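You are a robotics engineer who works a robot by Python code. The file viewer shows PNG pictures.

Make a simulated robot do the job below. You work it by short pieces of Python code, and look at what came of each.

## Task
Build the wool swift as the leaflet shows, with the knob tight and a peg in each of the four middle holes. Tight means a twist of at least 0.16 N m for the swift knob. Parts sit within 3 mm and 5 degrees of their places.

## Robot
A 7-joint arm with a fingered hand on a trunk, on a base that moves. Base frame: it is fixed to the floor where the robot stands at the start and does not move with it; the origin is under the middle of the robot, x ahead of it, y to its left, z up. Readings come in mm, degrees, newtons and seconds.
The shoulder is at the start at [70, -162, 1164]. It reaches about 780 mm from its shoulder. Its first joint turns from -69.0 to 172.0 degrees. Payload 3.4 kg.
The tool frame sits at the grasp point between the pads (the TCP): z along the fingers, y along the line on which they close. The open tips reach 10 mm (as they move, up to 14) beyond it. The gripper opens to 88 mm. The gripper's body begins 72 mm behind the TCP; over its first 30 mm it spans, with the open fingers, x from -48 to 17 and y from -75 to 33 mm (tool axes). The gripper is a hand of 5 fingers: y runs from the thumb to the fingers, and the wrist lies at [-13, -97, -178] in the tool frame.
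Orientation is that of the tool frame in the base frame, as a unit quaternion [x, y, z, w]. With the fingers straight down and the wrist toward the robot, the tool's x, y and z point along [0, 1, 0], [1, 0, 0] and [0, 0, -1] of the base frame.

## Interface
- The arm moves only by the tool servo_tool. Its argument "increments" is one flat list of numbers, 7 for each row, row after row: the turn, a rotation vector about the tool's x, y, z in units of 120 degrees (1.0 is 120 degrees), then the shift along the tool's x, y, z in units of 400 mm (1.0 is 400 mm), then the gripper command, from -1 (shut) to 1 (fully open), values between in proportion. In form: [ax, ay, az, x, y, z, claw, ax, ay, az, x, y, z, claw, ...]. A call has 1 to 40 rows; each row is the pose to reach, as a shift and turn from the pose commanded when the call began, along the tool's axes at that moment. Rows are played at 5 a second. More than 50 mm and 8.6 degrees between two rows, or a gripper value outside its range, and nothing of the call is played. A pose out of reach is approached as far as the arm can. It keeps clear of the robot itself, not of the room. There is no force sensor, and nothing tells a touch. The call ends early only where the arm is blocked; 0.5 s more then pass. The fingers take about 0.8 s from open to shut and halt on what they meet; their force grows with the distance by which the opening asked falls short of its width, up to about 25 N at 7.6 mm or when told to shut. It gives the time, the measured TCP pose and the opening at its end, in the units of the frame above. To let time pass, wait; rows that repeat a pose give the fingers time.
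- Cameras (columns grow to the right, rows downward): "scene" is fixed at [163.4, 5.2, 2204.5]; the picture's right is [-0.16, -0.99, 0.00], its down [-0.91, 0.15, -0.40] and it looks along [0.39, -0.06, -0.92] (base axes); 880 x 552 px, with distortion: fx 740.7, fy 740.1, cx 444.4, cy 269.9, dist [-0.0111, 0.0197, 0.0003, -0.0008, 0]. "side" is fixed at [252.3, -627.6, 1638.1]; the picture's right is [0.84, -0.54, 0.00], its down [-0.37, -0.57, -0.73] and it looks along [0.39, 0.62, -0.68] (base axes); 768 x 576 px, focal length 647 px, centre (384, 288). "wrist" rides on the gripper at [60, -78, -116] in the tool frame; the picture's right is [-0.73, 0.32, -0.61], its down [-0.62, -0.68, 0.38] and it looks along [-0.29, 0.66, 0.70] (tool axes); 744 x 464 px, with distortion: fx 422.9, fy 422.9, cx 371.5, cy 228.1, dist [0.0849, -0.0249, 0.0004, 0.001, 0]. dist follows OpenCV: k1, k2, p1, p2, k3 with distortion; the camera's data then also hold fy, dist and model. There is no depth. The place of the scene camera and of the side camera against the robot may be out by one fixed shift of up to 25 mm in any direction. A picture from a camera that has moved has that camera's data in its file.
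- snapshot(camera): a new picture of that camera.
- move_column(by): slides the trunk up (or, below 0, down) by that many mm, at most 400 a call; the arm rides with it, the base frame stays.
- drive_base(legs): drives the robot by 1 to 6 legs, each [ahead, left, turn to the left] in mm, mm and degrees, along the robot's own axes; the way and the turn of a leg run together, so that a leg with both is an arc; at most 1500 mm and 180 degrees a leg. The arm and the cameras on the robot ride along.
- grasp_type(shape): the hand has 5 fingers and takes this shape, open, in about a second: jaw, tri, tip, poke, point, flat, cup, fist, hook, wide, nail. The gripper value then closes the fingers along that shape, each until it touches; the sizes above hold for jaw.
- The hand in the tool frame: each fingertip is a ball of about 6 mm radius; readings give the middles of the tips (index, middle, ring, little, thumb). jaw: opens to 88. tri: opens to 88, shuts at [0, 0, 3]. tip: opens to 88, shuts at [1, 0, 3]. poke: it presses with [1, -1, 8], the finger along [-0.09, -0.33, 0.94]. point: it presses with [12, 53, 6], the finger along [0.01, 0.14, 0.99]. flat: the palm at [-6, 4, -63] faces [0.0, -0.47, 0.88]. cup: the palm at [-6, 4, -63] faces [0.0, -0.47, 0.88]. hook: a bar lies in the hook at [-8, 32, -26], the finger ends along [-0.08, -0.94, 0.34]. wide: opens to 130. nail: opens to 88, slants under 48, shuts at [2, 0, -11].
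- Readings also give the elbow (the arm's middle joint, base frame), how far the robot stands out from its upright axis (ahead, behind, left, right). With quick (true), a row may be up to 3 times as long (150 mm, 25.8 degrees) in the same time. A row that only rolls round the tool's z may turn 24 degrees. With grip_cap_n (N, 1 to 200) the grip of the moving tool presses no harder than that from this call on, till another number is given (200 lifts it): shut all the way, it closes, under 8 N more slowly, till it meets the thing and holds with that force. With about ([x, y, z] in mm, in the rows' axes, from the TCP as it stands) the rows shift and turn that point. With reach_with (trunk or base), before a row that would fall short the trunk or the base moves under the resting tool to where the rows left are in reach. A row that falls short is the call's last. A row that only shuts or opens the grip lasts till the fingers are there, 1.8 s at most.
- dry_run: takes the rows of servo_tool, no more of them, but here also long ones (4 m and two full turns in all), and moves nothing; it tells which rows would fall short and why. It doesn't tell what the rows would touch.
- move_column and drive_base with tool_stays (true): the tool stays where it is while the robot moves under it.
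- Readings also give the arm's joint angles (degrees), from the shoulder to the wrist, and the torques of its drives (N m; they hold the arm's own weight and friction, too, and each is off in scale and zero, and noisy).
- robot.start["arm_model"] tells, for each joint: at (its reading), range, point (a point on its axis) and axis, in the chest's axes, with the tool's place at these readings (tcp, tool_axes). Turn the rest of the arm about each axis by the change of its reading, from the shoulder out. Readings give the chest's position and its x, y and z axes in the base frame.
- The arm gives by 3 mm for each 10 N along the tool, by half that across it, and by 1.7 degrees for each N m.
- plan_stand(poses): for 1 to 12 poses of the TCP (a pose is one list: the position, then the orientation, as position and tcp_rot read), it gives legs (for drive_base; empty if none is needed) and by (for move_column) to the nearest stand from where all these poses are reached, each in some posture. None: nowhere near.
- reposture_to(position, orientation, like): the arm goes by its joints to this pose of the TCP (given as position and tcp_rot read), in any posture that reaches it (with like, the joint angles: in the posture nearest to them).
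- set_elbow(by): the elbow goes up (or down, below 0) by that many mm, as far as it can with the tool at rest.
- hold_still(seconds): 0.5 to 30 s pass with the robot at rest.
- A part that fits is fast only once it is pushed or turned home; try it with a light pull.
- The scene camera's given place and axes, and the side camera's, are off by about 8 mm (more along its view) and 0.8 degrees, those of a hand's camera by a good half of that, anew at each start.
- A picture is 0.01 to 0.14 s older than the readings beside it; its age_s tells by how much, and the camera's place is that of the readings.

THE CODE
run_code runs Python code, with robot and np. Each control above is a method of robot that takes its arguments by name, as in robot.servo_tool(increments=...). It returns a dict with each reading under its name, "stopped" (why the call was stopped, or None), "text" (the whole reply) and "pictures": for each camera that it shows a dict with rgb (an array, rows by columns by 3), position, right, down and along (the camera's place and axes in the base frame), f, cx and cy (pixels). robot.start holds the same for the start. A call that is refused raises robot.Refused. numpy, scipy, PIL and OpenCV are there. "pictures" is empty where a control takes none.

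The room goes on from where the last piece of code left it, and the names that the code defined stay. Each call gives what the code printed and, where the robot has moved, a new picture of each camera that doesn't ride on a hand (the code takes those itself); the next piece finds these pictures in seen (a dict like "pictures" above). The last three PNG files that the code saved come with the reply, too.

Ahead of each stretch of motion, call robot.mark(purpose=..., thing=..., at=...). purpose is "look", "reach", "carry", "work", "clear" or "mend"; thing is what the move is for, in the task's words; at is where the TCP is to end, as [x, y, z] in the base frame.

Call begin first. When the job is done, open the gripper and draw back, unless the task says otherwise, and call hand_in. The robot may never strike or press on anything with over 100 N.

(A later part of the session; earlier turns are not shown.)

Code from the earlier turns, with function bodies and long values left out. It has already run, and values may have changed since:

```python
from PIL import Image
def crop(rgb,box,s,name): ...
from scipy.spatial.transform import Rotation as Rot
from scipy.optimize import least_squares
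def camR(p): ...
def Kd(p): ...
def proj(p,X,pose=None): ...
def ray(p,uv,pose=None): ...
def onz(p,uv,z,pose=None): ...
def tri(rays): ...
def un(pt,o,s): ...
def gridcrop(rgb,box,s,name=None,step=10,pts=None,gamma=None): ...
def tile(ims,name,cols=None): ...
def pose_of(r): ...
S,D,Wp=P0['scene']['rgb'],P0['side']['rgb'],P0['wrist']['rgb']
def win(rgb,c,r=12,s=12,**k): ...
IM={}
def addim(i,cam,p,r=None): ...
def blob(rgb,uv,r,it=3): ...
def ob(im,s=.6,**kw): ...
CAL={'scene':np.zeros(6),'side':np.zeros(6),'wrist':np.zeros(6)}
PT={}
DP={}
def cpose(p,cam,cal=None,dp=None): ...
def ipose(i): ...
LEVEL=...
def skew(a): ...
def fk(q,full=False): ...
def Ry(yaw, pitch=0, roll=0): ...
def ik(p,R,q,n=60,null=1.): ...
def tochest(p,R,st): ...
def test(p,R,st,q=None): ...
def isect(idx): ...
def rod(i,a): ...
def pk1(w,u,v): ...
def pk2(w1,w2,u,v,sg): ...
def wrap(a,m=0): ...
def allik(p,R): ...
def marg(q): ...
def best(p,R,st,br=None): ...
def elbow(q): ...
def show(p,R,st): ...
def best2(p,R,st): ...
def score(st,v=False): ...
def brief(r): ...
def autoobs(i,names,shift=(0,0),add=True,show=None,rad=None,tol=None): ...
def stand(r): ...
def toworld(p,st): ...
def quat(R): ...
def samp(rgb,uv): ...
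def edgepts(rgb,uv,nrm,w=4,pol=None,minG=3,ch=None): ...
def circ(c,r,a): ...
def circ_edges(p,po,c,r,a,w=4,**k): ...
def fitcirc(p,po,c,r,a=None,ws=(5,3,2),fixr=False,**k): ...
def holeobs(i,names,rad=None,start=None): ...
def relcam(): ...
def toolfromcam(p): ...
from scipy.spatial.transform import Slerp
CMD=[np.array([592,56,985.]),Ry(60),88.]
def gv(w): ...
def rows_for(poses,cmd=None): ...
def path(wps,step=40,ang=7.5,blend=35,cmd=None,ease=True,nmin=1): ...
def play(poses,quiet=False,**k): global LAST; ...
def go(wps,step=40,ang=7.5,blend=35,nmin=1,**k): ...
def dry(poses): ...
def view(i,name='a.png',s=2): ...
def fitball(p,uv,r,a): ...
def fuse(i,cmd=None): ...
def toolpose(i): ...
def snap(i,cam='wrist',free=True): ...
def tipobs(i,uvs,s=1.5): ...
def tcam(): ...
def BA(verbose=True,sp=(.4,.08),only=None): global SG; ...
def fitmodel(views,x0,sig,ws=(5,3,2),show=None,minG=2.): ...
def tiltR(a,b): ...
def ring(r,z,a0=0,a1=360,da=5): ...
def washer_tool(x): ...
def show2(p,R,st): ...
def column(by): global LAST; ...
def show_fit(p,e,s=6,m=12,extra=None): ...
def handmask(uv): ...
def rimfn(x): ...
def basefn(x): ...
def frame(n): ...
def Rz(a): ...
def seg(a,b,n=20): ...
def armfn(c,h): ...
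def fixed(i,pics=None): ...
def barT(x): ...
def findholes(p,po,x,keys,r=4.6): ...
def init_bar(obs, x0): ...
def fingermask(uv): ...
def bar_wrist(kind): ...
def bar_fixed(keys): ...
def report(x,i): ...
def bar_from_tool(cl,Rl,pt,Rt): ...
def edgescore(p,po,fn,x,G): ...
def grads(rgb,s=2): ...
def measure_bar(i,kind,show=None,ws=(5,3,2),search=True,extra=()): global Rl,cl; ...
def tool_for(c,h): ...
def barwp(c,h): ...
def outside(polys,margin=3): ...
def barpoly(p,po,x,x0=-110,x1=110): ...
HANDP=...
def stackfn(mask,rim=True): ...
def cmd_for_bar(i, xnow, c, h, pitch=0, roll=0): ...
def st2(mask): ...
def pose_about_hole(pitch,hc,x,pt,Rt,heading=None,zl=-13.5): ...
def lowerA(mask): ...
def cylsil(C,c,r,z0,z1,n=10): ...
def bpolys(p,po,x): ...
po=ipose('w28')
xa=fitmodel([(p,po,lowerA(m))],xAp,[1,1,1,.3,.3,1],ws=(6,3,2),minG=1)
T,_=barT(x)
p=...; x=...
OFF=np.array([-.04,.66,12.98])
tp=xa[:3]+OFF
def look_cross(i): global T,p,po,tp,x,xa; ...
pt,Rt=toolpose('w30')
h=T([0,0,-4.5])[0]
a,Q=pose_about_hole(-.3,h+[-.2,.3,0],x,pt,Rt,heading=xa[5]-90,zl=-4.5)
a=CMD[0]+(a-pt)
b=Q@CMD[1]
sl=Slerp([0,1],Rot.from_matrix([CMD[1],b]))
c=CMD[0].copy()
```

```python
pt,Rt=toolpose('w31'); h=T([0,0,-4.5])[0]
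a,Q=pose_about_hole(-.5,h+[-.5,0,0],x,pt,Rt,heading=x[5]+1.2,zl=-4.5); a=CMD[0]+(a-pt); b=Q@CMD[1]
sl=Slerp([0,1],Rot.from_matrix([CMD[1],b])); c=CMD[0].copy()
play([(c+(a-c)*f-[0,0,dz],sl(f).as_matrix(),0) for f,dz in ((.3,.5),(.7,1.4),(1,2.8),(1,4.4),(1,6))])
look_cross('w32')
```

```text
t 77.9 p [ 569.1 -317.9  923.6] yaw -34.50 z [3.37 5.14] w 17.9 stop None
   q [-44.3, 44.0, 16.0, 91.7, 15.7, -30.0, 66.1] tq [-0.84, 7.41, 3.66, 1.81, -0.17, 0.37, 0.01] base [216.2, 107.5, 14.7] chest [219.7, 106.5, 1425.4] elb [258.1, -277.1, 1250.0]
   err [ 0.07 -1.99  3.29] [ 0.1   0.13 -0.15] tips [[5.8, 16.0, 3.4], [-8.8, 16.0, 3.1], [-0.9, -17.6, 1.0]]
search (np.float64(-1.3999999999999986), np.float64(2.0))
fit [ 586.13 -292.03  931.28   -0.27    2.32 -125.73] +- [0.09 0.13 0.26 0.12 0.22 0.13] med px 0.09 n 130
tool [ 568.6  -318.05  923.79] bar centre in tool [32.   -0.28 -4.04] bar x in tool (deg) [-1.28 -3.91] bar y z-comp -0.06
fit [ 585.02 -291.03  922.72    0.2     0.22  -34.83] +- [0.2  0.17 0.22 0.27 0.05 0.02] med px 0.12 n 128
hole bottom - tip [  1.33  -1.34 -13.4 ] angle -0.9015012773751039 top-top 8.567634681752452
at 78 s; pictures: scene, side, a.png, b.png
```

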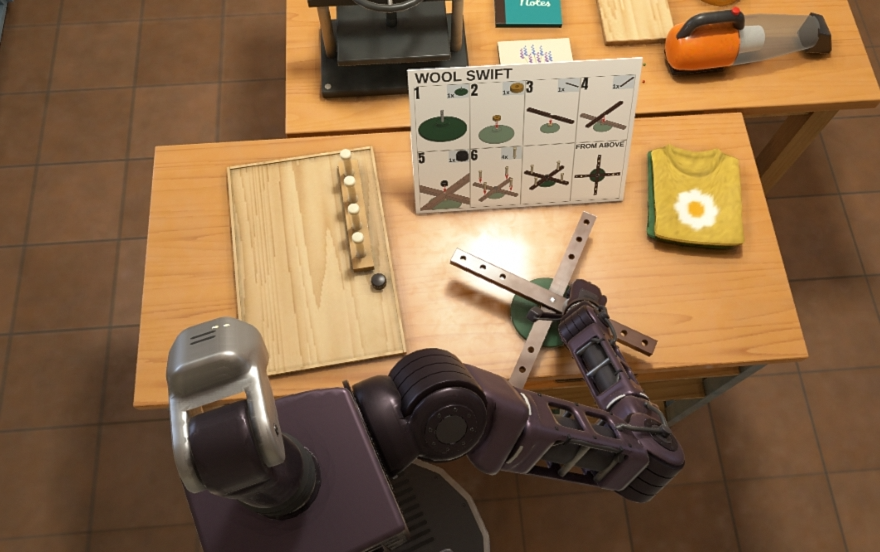

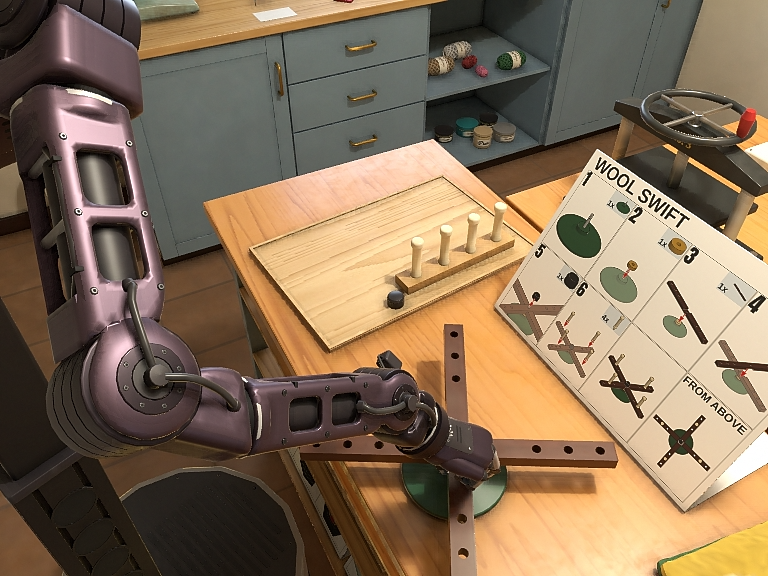

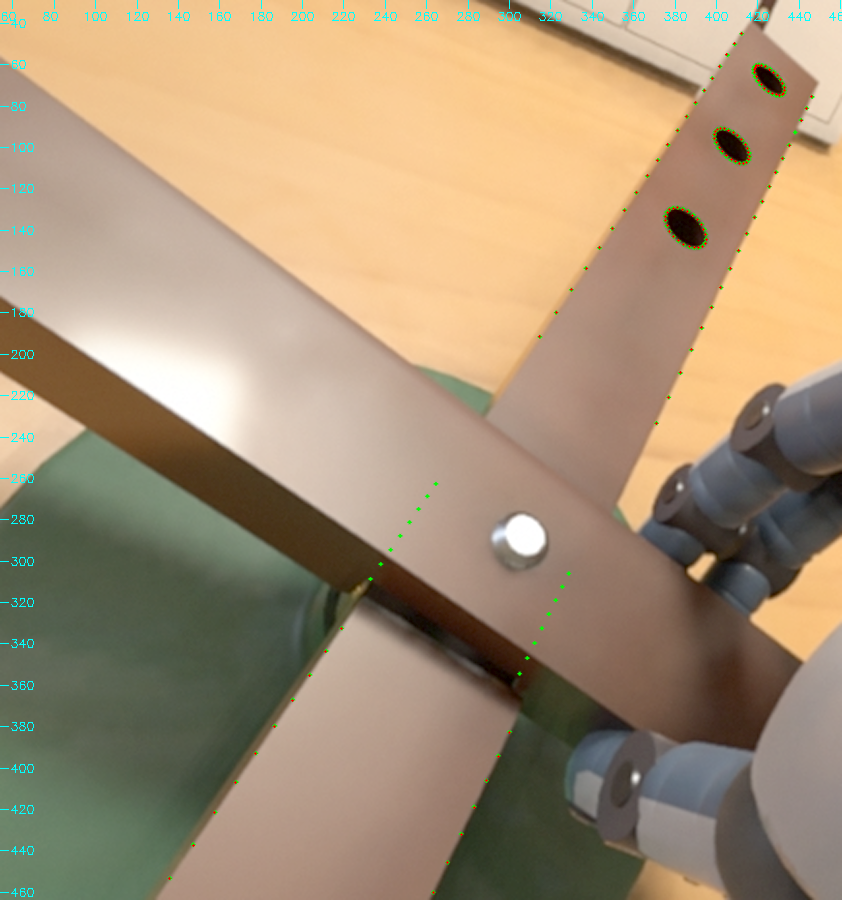

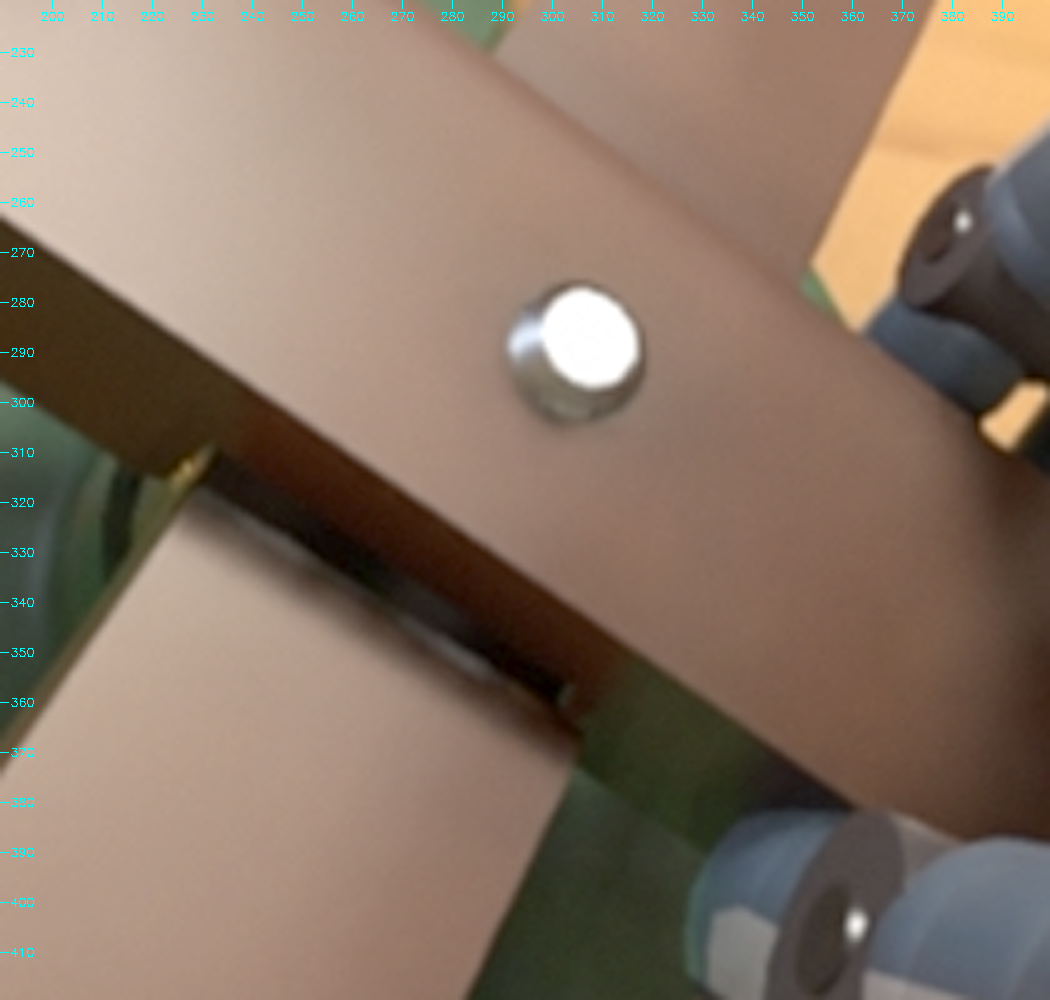

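```python
for i,uv in(('w31',(303.4,291.5)),('w32',(308,287))):
    pp=IM[i]['p'];pq=ipose(i)
    c,r,e,mm=fitcirc(pp,pq,onz(pp,uv,934.3,pq),3.1,ws=(2.5,2),pol=-1); print(i,c,r,mm)
print(T([0,0,0]),T([0,0,-9]))
ps,pd=fixed('f32')
xf=fitmodel([(pd,ipose('f32side'),bar_fixed('23456')),(ps,ipose('f32scene'),bar_fixed('12456'))],x,[3,3,3,.1,3,3],ws=(3,2),minG=1)
xg=fitmodel([(pd,ipose('f32side'),bar_fixed('123')),(ps,ipose('f32scene'),bar_fixed('12345'))],xa,[3,3,3,.1,3,3],ws=(3,2),minG=1)
```

```text
w31 [ 585.46 -291.43  934.3 ] 3.0986494013833807 0.0184508745888472
w32 [ 585.91 -291.31  934.3 ] 3.096948659094294 0.02898028558556387
[[ 586.13 -292.03  931.28]] [[ 586.31 -291.71  922.29]]
fit [ 586.33 -291.76  931.51   -0.28    2.3  -125.62] +- [0.15 0.12 0.29 0.1  0.09 0.04] med px 0.10 n 103
fit [ 585.65 -291.39  922.09    0.2     0.16  -34.83] +- [0.19 0.12 0.51 0.1  0.15 0.06] med px 0.12 n 96
at 78 s; pictures: none, as the robot has not moved
```

```python
c=CMD[0]+[-.9,.9,0]
play([(CMD[0]+[-.4,.4,1.2],CMD[1],0),(c+[0,0,1.6],CMD[1],0),(c+[0,0,.6],CMD[1],0),(c-[0,0,1],CMD[1],0),(c-[0,0,2.8],CMD[1],0)])
look_cross('w33')
```

```text
t 79.2 p [ 568.5 -318.2  918.8] yaw -34.50 z [3.37 5.14] w 17.9 stop None
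   q [-43.7, 43.4, 15.6, 90.9, 15.2, -29.6, 65.9] tq [-0.92, 7.12, 3.81, 2.0, -0.22, 0.39, -0.02] base [216.2, 107.5, 14.7] chest [220.0, 106.1, 1425.4] elb [256.5, -273.2, 1245.4]
   err [ 0.37 -3.19  1.29] [ 0.1   0.13 -0.15] tips [[5.8, 16.0, 3.4], [-8.8, 16.0, 3.1], [-0.9, -17.6, 1.0]]
search (np.float64(1.7763568394002505e-15), np.float64(-4.0))
fit [ 585.98 -292.18  924.25   -0.55   -1.66 -125.63] +- [0.11 0.13 0.29 0.13 0.21 0.12] med px 0.08 n 131
tool [ 568.27 -318.4   919.09] bar centre in tool [32.01 -0.26 -1.74] bar x in tool (deg) [-1.15 -7.78] bar y z-comp 0.24
fit [ 585.67 -291.61  922.68    0.28    0.15  -35.5 ] +- [0.21 0.18 0.21 0.27 0.05 0.02] med px 0.12 n 127
hole bottom - tip [  0.13  -1.4  -20.41] angle -0.13804166351755498 top-top 1.566863429239561
at 79 s; pictures: scene, side, a.png, b.png
```

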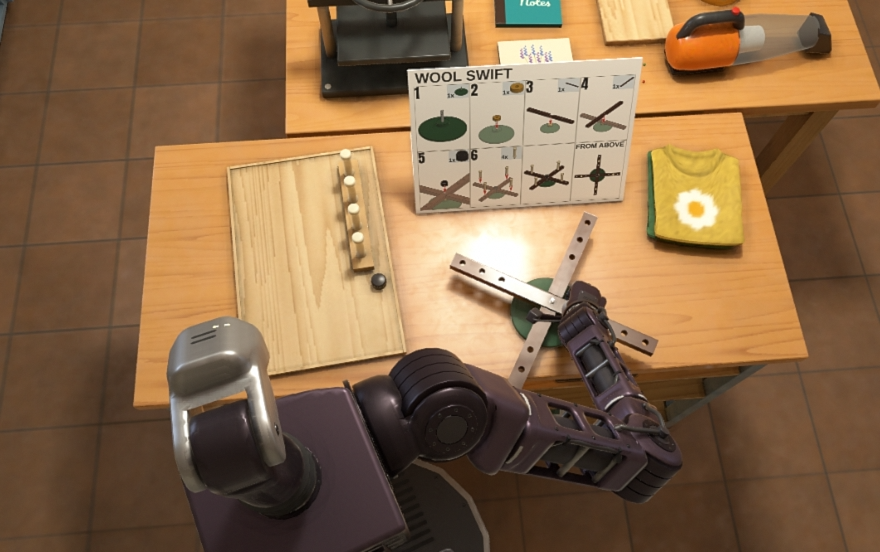

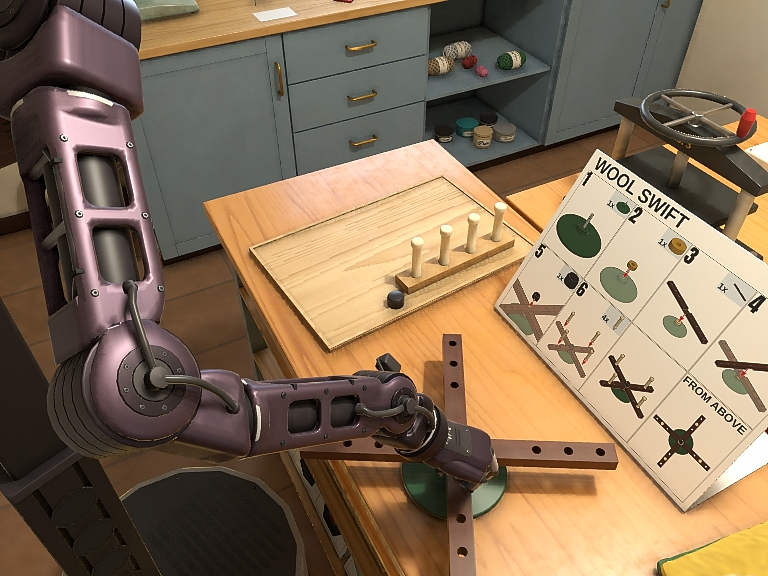

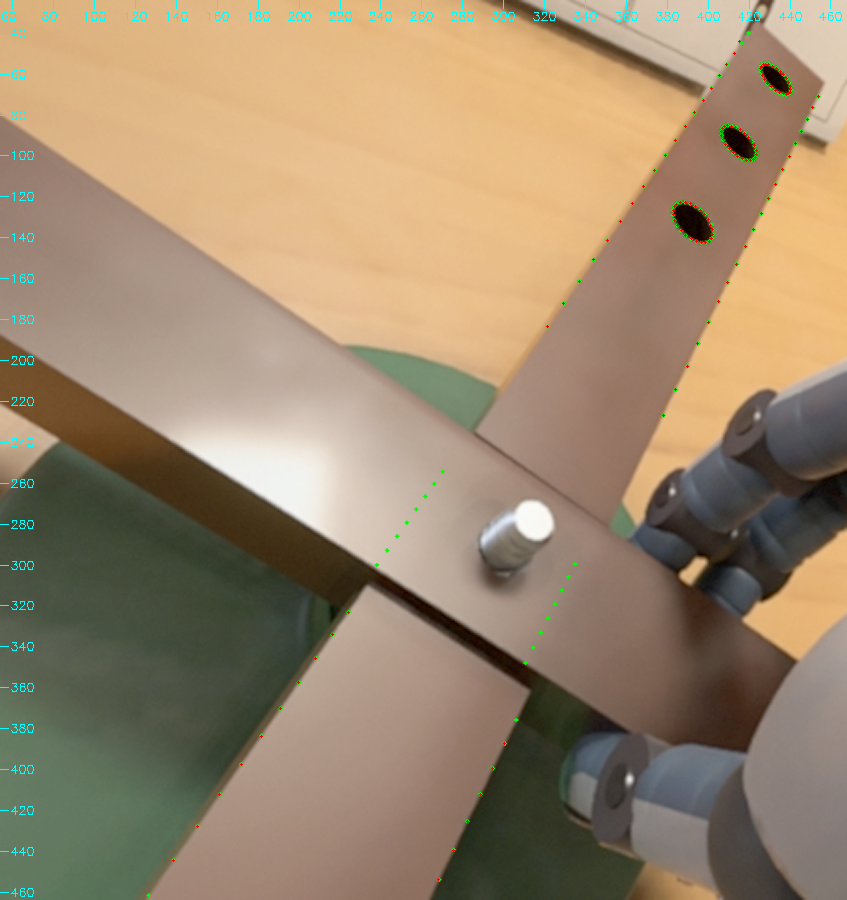

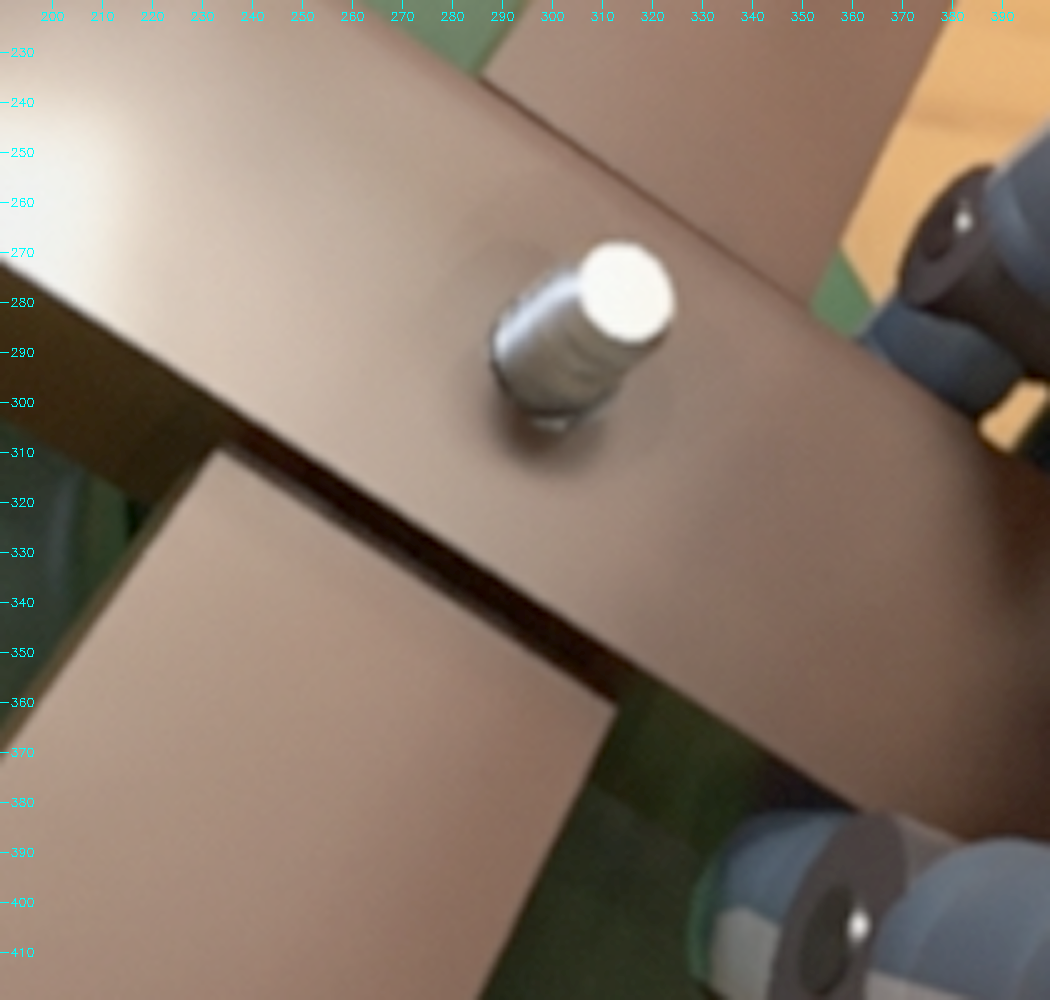

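```python
c=CMD[0].copy()
play([(c+[0,.3,-1.5],CMD[1],0),(c+[0,.4,-3],CMD[1],0)])
look_cross('w34')
tile([gridcrop(IM['w7']['p']['rgb'],(320,0,385,55),10,gamma=.5),gridcrop(D,(380,280,412,314),18,gamma=.5,step=5),gridcrop(S,(345,255,400,297),12,gamma=.5),gridcrop(Wp,(395,125,440,172),12,gamma=.5)],'c.png',2)
```

```text
t 79.9 p [ 568.6 -317.2  915.9] yaw -34.60 z [3.38 5.14] w 17.9 stop None
   q [-42.9, 43.1, 15.1, 90.3, 14.9, -29.5, 65.7] tq [-0.72, 7.19, 3.52, 2.38, -0.15, 0.53, 0.02] base [216.2, 107.5, 14.7] chest [219.9, 106.1, 1425.4] elb [257.6, -274.0, 1239.5]
   err [ 0.47 -2.59  1.39] [ 0.1   0.13 -0.25] tips [[5.8, 16.0, 3.4], [-8.8, 16.0, 3.1], [-0.9, -17.6, 1.0]]
search (np.float64(-0.6999999999999984), np.float64(2.0))
fit [ 585.48 -290.91  921.97   -0.45   -1.2  -125.66] +- [0.09 0.12 0.26 0.13 0.19 0.11] med px 0.08 n 135
tool [ 568.12 -317.39  915.66] bar centre in tool [32.15 -0.73 -2.88] bar x in tool (deg) [-1.15 -7.34] bar y z-comp 0.11
fit [ 585.07 -291.11  922.36    0.32    0.22  -35.32] +- [0.21 0.18 0.21 0.27 0.05 0.02] med px 0.13 n 127
hole bottom - tip [  0.29  -0.57 -22.36] angle -0.34728045167014443 top-top -0.3817774981810089
at 80 s; pictures: scene, side, a.png, b.png, c.png
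```

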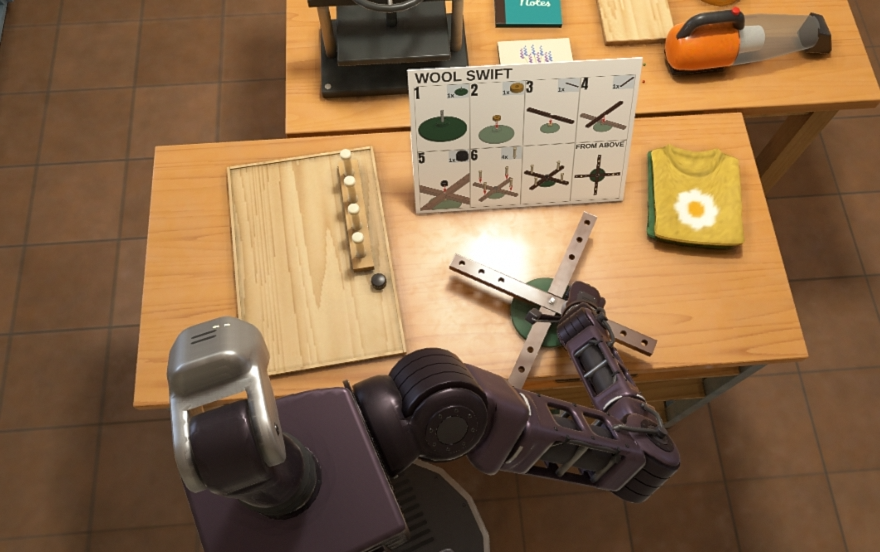

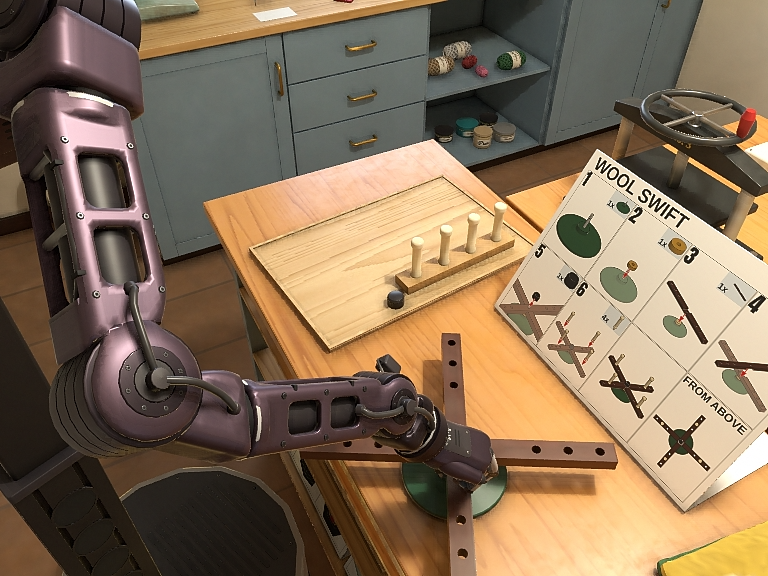

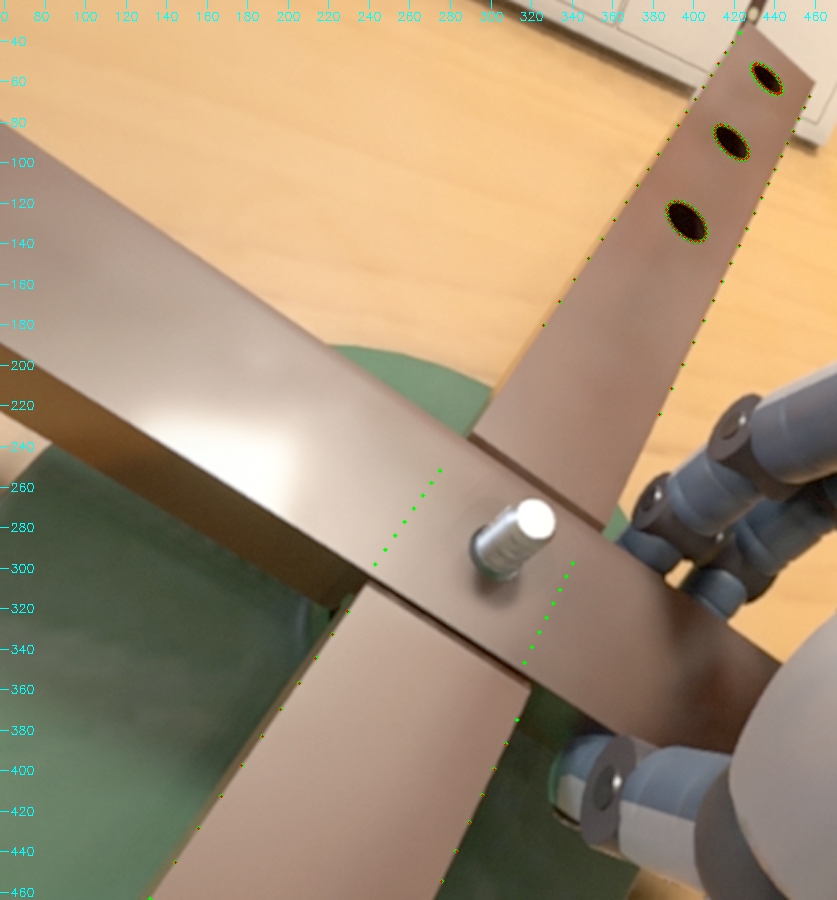

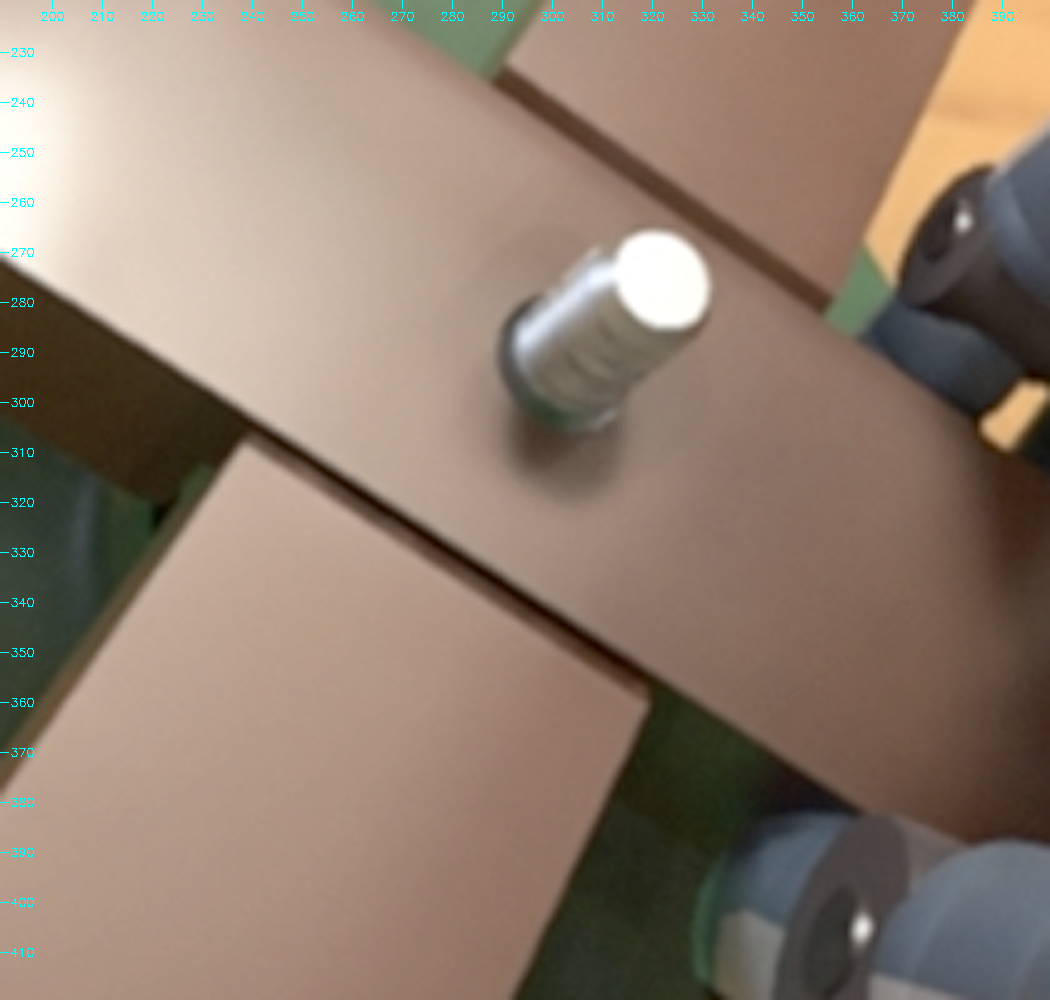

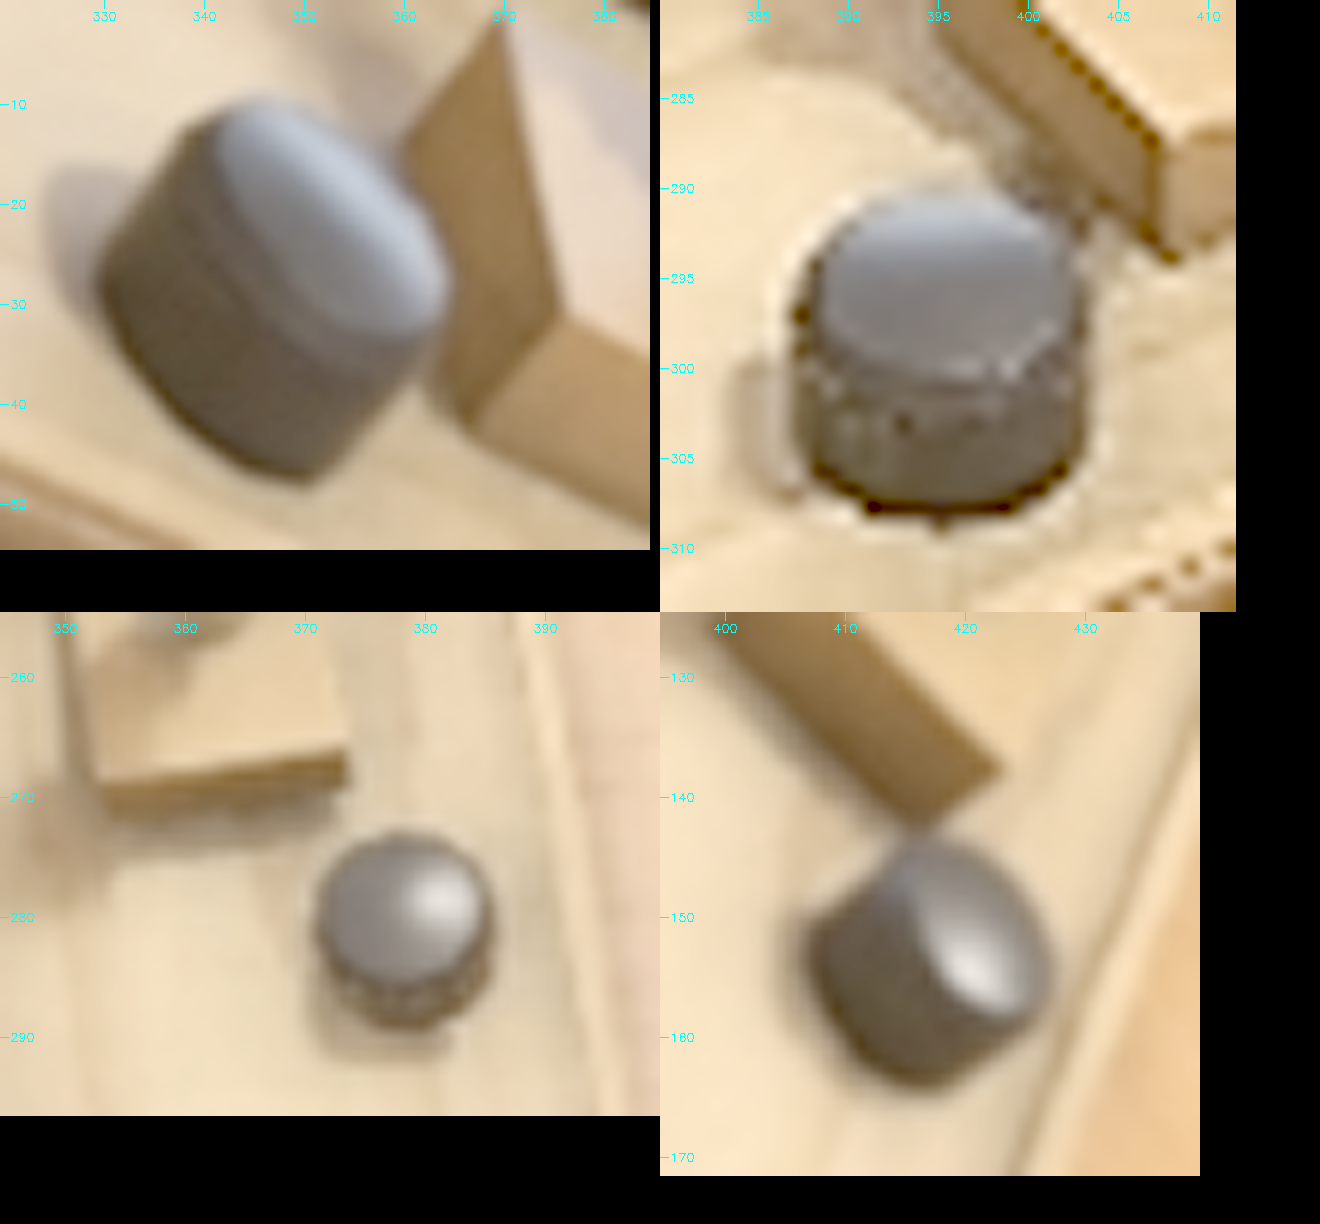

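```python
def tri_(d): return tri([ray(IM[i]['p'],uv,ipose(i)) for i,uv in d.items()])
Kt,e=tri_({'w7':(352.5,21.5),'sd0':(395.4,295.3),'sc0':(378,279.2),'w0':(420,150.7)}); print(Kt,np.round(e,2))
print('rack corner',tri_({'w7':(375.7,31),'sd0':(407.5,287.8),'sc0':(373.3,266),'w0':(423.3,137.5)}))
print('rack corner2',tri_({'w7':(370,1),'sc0':(352.5,269)}))
ims=[]
for i,box,s in(('w7',(320,0,385,55),10),('sd0',(380,280,412,314),18),('w0',(395,125,440,172),12),('sc0',(362,265,395,297),16)):
    a=np.arange(0,6.3,.25); X=np.vstack([circ([Kt[0],Kt[1],867.8],13,a),circ([Kt[0],Kt[1],867.8+14],13,a),circ([Kt[0],Kt[1],867.8+18],11.5,a)])
    ims.append(gridcrop(IM[i]['p']['rgb'],box,s,gamma=.5,pts=proj(IM[i]['p'],X,ipose(i))))
tile(ims,'a.png',2)
```

```text
[697.74  15.83 884.19] [0.45 0.48 0.87 0.81]
rack corner (array([726.05,  20.35, 884.59]), [np.float64(0.1036440487389615), np.float64(0.5231998505650567), np.float64(0.31178342583873875), np.float64(0.8365332074901602)])
rack corner2 (array([726.71,  59.88, 884.52]), [np.float64(0.31981347653968845), np.float64(0.319813476539564)])
at 80 s; pictures: a.png
```

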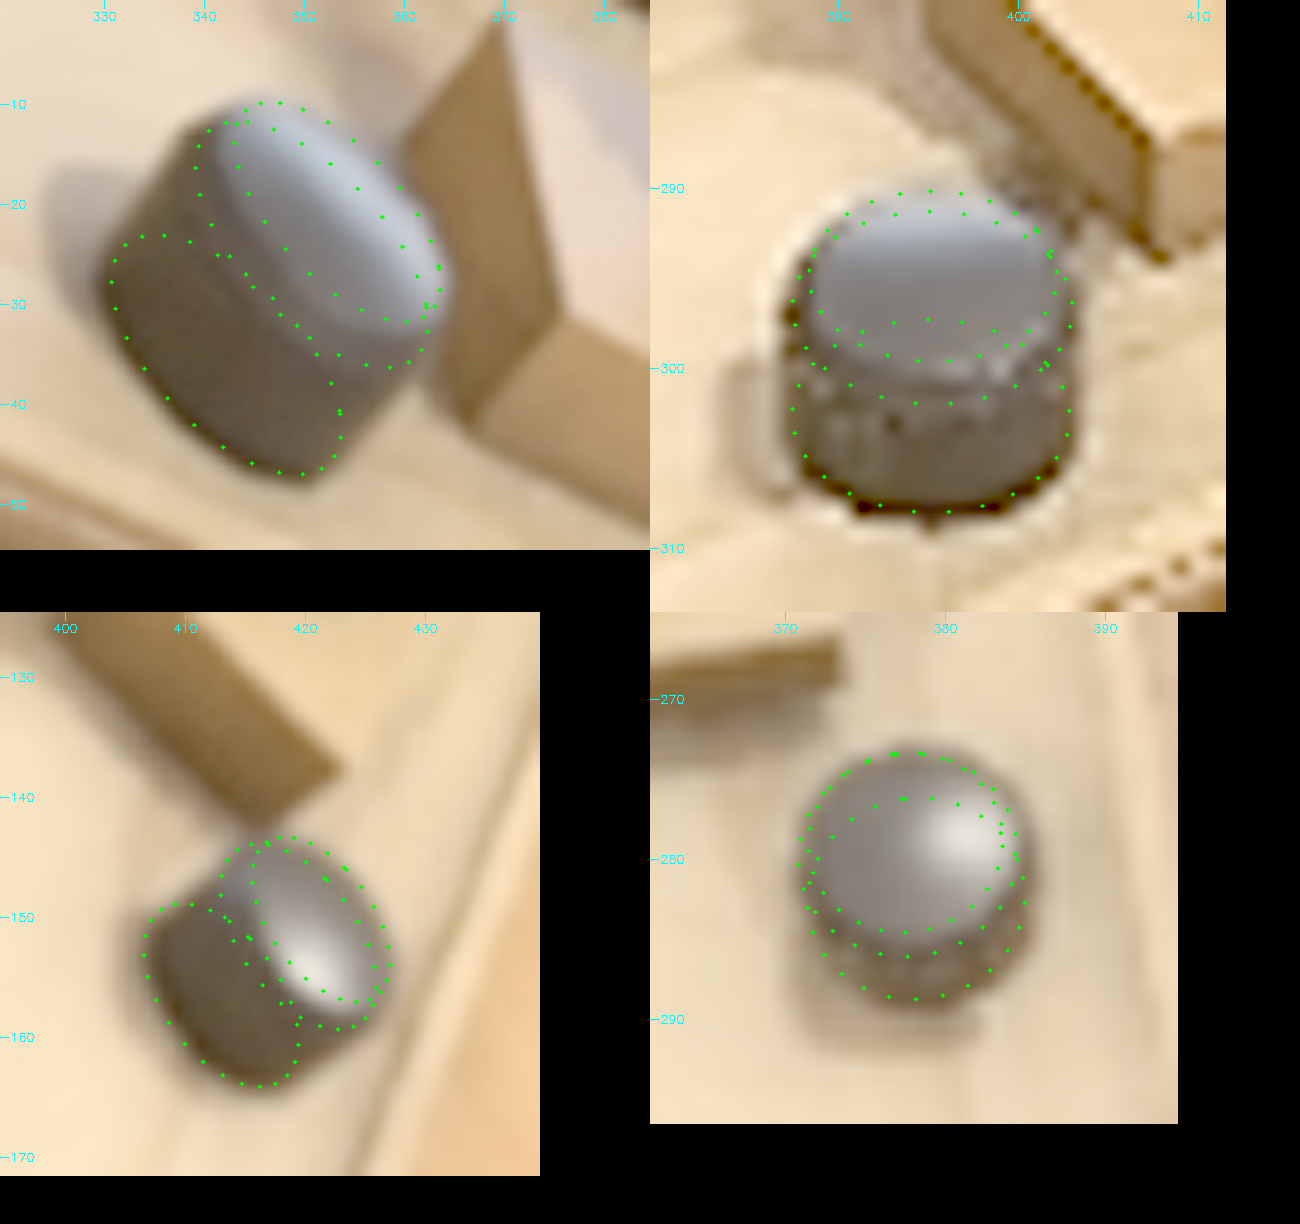

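```python
print(PT['Y1'],PT['Y3'])
robot.mark(purpose='clear',thing='cross arm (step 4)',at=[568,-317,975])
c=CMD[0].copy()
play([(c,CMD[1],42)],quiet=True)
robot.mark(purpose='reach',thing='swift knob',at=[698,16,879])
ps_=path([(c+[-2,-3,75],None,42),((692,8,985),Ry(-35),40),((697.7,16.2,908),Ry(-35),39)],step=44,blend=45)
r=dry(ps_)
if 'every row' in r['text']:
    play(ps_); p=snap('w35',free=False); Image.fromarray(p['rgb']).resize((1488,928),Image.BICUBIC).save('a.png')
```

```text
[550.59 283.78 871.  ] [999.76 285.79 870.99]
every row is in reach
fingertips at the last pose, as now bent (base frame): [[724.0, 5.0, 907.0], [716.0, -7.0, 906.0], [681.0, 1.0, 958.0], [675.0, -7.0, 964.0], [675.0, 31.0, 907.0]]
t 85.1 p [694.9  14.3 909.9] yaw -34.72 z [0.15 0.21] w 39.5 stop None
   q [0.8, -1.8, -0.7, 89.2, -31.7, -67.2, 56.4] tq [5.07, 0.53, -0.21, 4.98, -0.33, 0.29, 0.0] base [216.2, 107.5, 14.7] chest [221.5, 106.8, 1424.8] elb [355.7, -12.4, 1113.8]
   err [-2.8 -1.9  1.9] [ 0.21 -0.15  0.28] tips [[7.2, 25.9, 4.4], [-7.6, 25.3, 3.8], [0.1, -26.9, 3.1]]
at 85 s; pictures: scene, side, a.png
```

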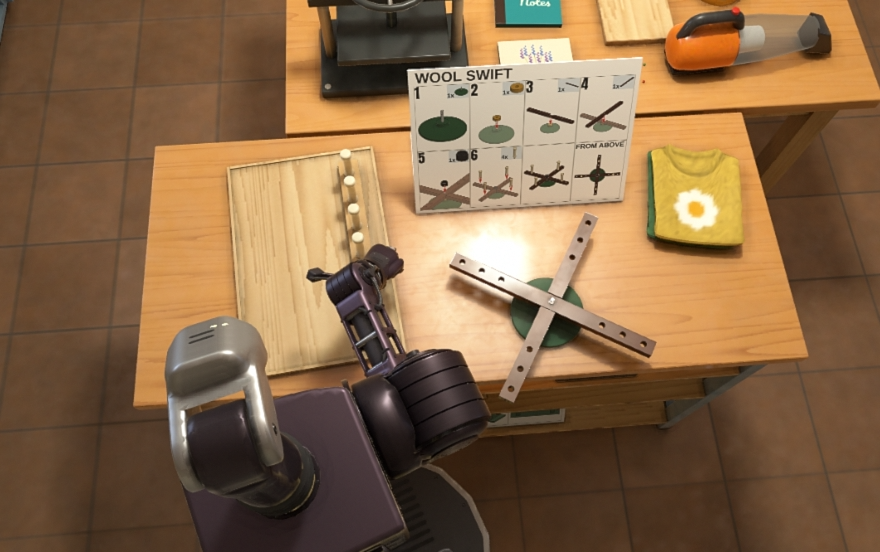

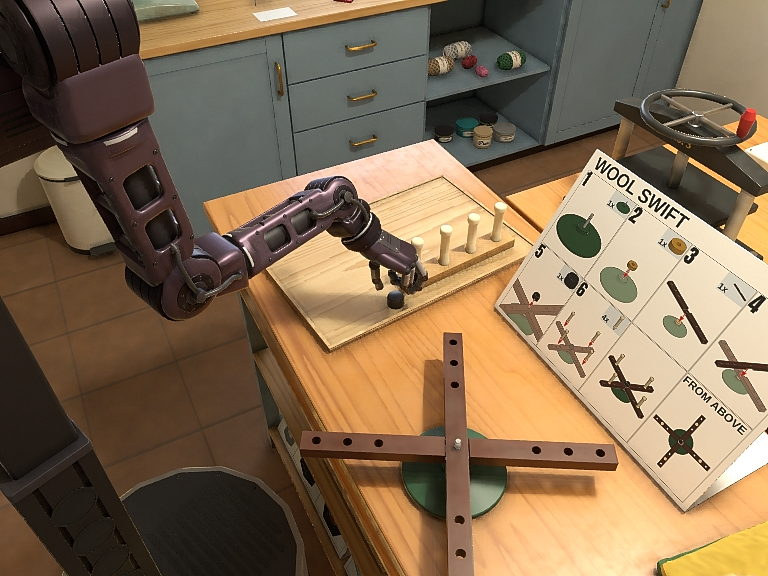

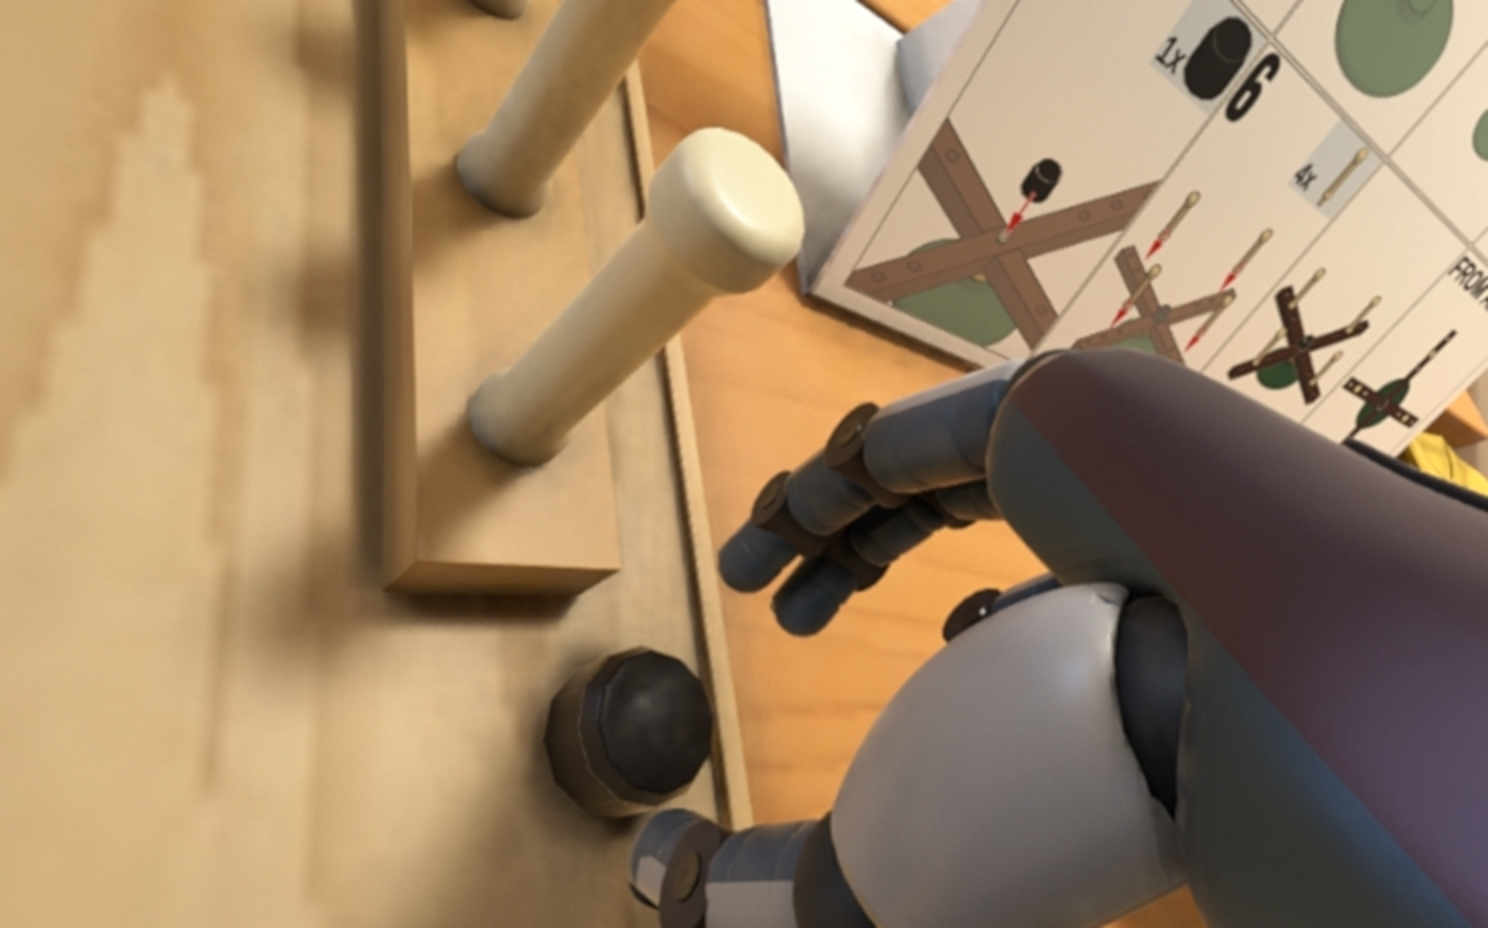

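```python
p=IM['w35']['p']
ob('w35',.4,R1=(310.3,284.3),R2=(208.8,280.3),L2=(402.5,146.3))
ob('w7',R1=(375.7,31),R2=(370,1));ob('sd0',R1=(407.5,287.8));ob('sc0',R1=(373.3,266),R2=(352.5,269));ob('w0',R1=(423.3,137.5))
LEVEL.append(['R1','R2'])
BA(False); print(DP['w35'],PT['R1'],PT['R2'],CAL['wrist']); po=ipose('w35')
a=np.arange(0,6.3,.25)
X=np.vstack([circ([Kt[0],Kt[1],867.8],13.8,a),circ([Kt[0],Kt[1],867.8+12],13.8,a),circ([Kt[0],Kt[1],867.8+16],12,a)])
gridcrop(p['rgb'],(260,310,370,420),9,'a.png',gamma=.45,pts=proj(p,X,po))
P4=PT['P4']
X=np.vstack([circ([P4[0],P4[1],z],r,a) for z,r in((884.5,9),(958.5,10),(948,11))])
gridcrop(p['rgb'],(220,50,420,245),5,'b.png',gamma=.8,pts=proj(p,X,po))
```

```text
[ 0.44 -0.01  0.57 -0.05 -0.08 -0.03] [725.87  19.89 884.93] [725.72  59.5  884.92] [ -2.43 -10.42   5.05   0.62   0.33   0.24]
at 85 s; pictures: a.png, b.png
```

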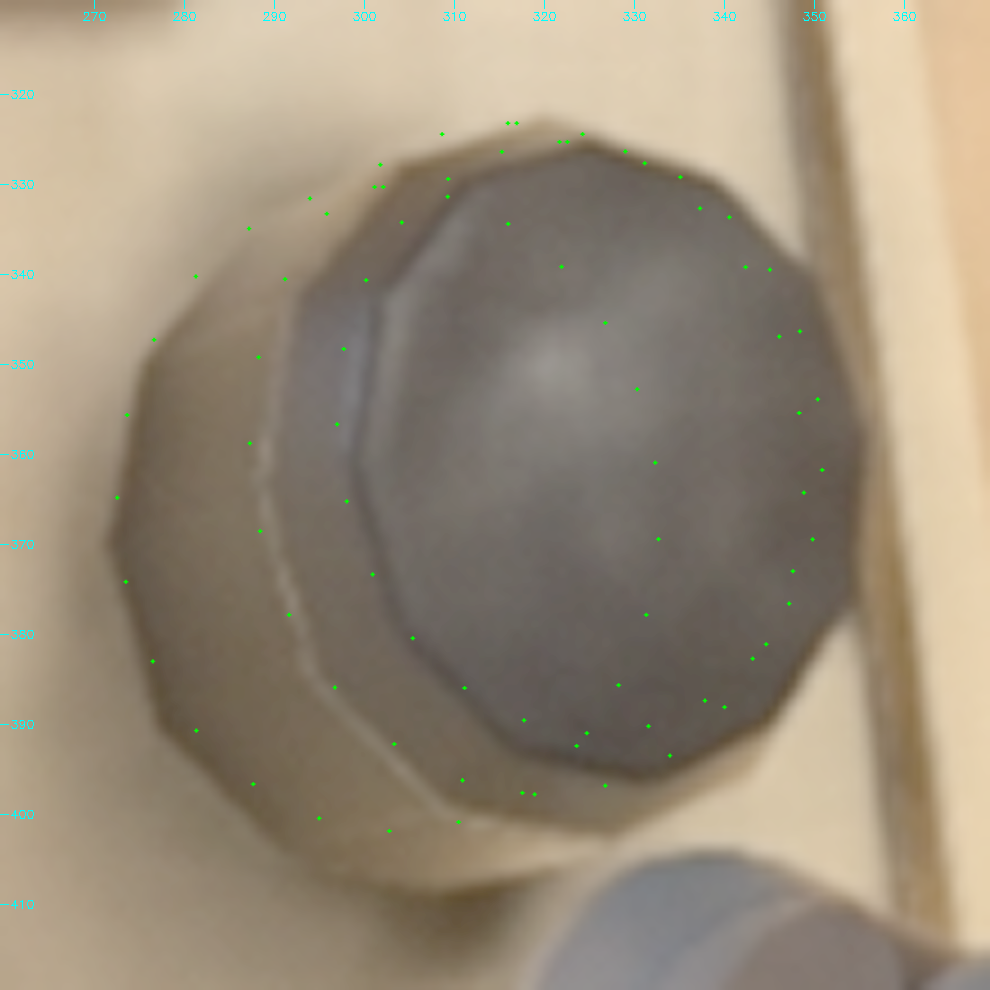

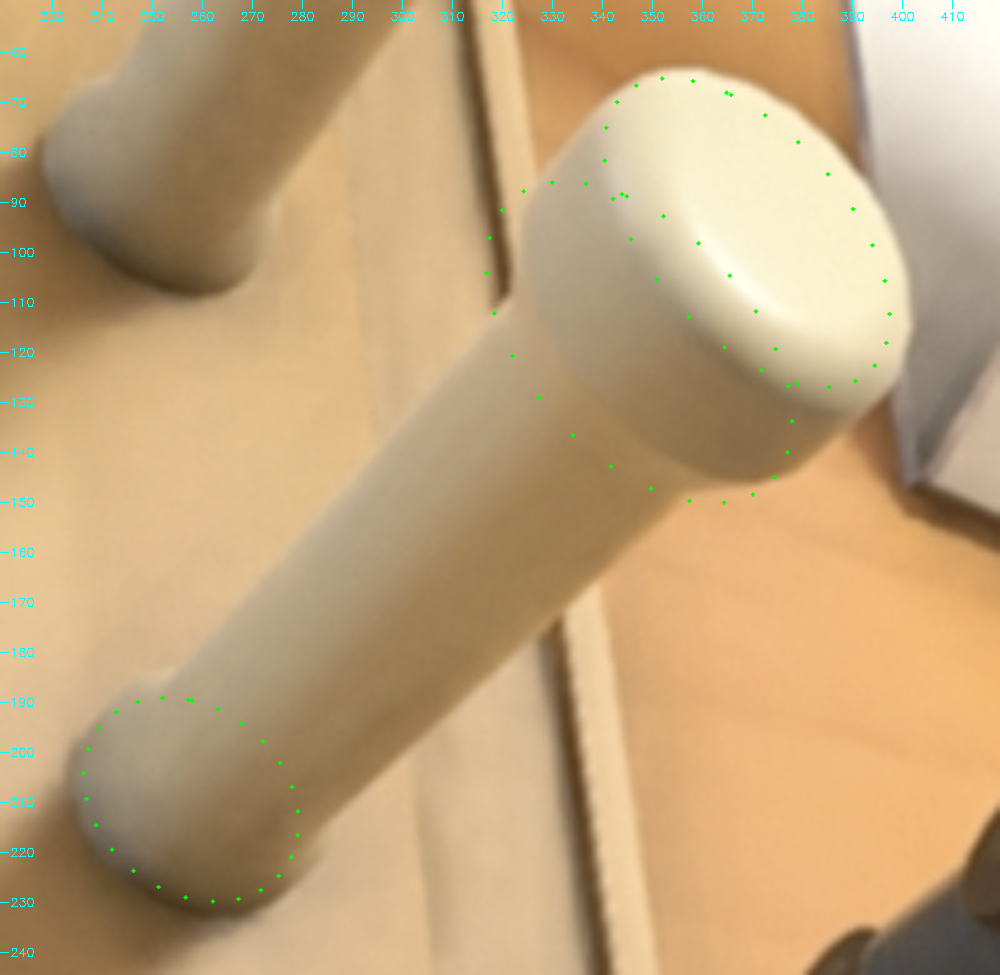

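```python
top=np.array([(324.5,326),(339,330),(350,341),(355.8,358),(354.5,376),(345,389.5),(331.5,396),(316.5,393),(305,381.5),(299,361.5),(301,343),(310.5,330.5)])
sh={0:(320,322.7),11:(304,328),10:(293,342.5),9:(289,363),8:(294.5,383.5),7:(309,399.5),6:(327.5,402.3),5:(343,395)}
bt={10:(275.5,349.5),9:(271.5,370),8:(277,390),7:(291,405),6:(308.5,408.7)}
def kv(c,r,z,ph,k): a=np.radians(ph-30*np.array(k)); return np.c_[c[0]+r*np.cos(a),c[1]+r*np.sin(a),np.full(len(a),z)]
def f(x): return np.r_[(proj(p,kv(x,x[3],x[4],x[2],range(12)),po)-top).ravel(),(proj(p,kv(x,x[5],x[6],x[2],list(sh)),po)-list(sh.values())).ravel(),(proj(p,kv(x,x[5],867.9,x[2],list(bt)),po)-list(bt.values())).ravel()]
s=least_squares(f,[697.7,15.6,0,12,884,14,880]); print(s.x,np.abs(s.fun).max()); KN=s.x
pt,Rt=toolpose('w35'); print(pt)
d=np.array([KN[0],KN[1],879.3])-Rt@[0,-.7,0]-pt; print(d)
```

```text
[696.49  15.39  -0.97  12.78 885.13  14.75 881.78] 1.5556916799901046
[695.41  14.09 910.82]
[  1.65   0.9  -31.52]
at 85 s; pictures: none, as the robot has not moved
```

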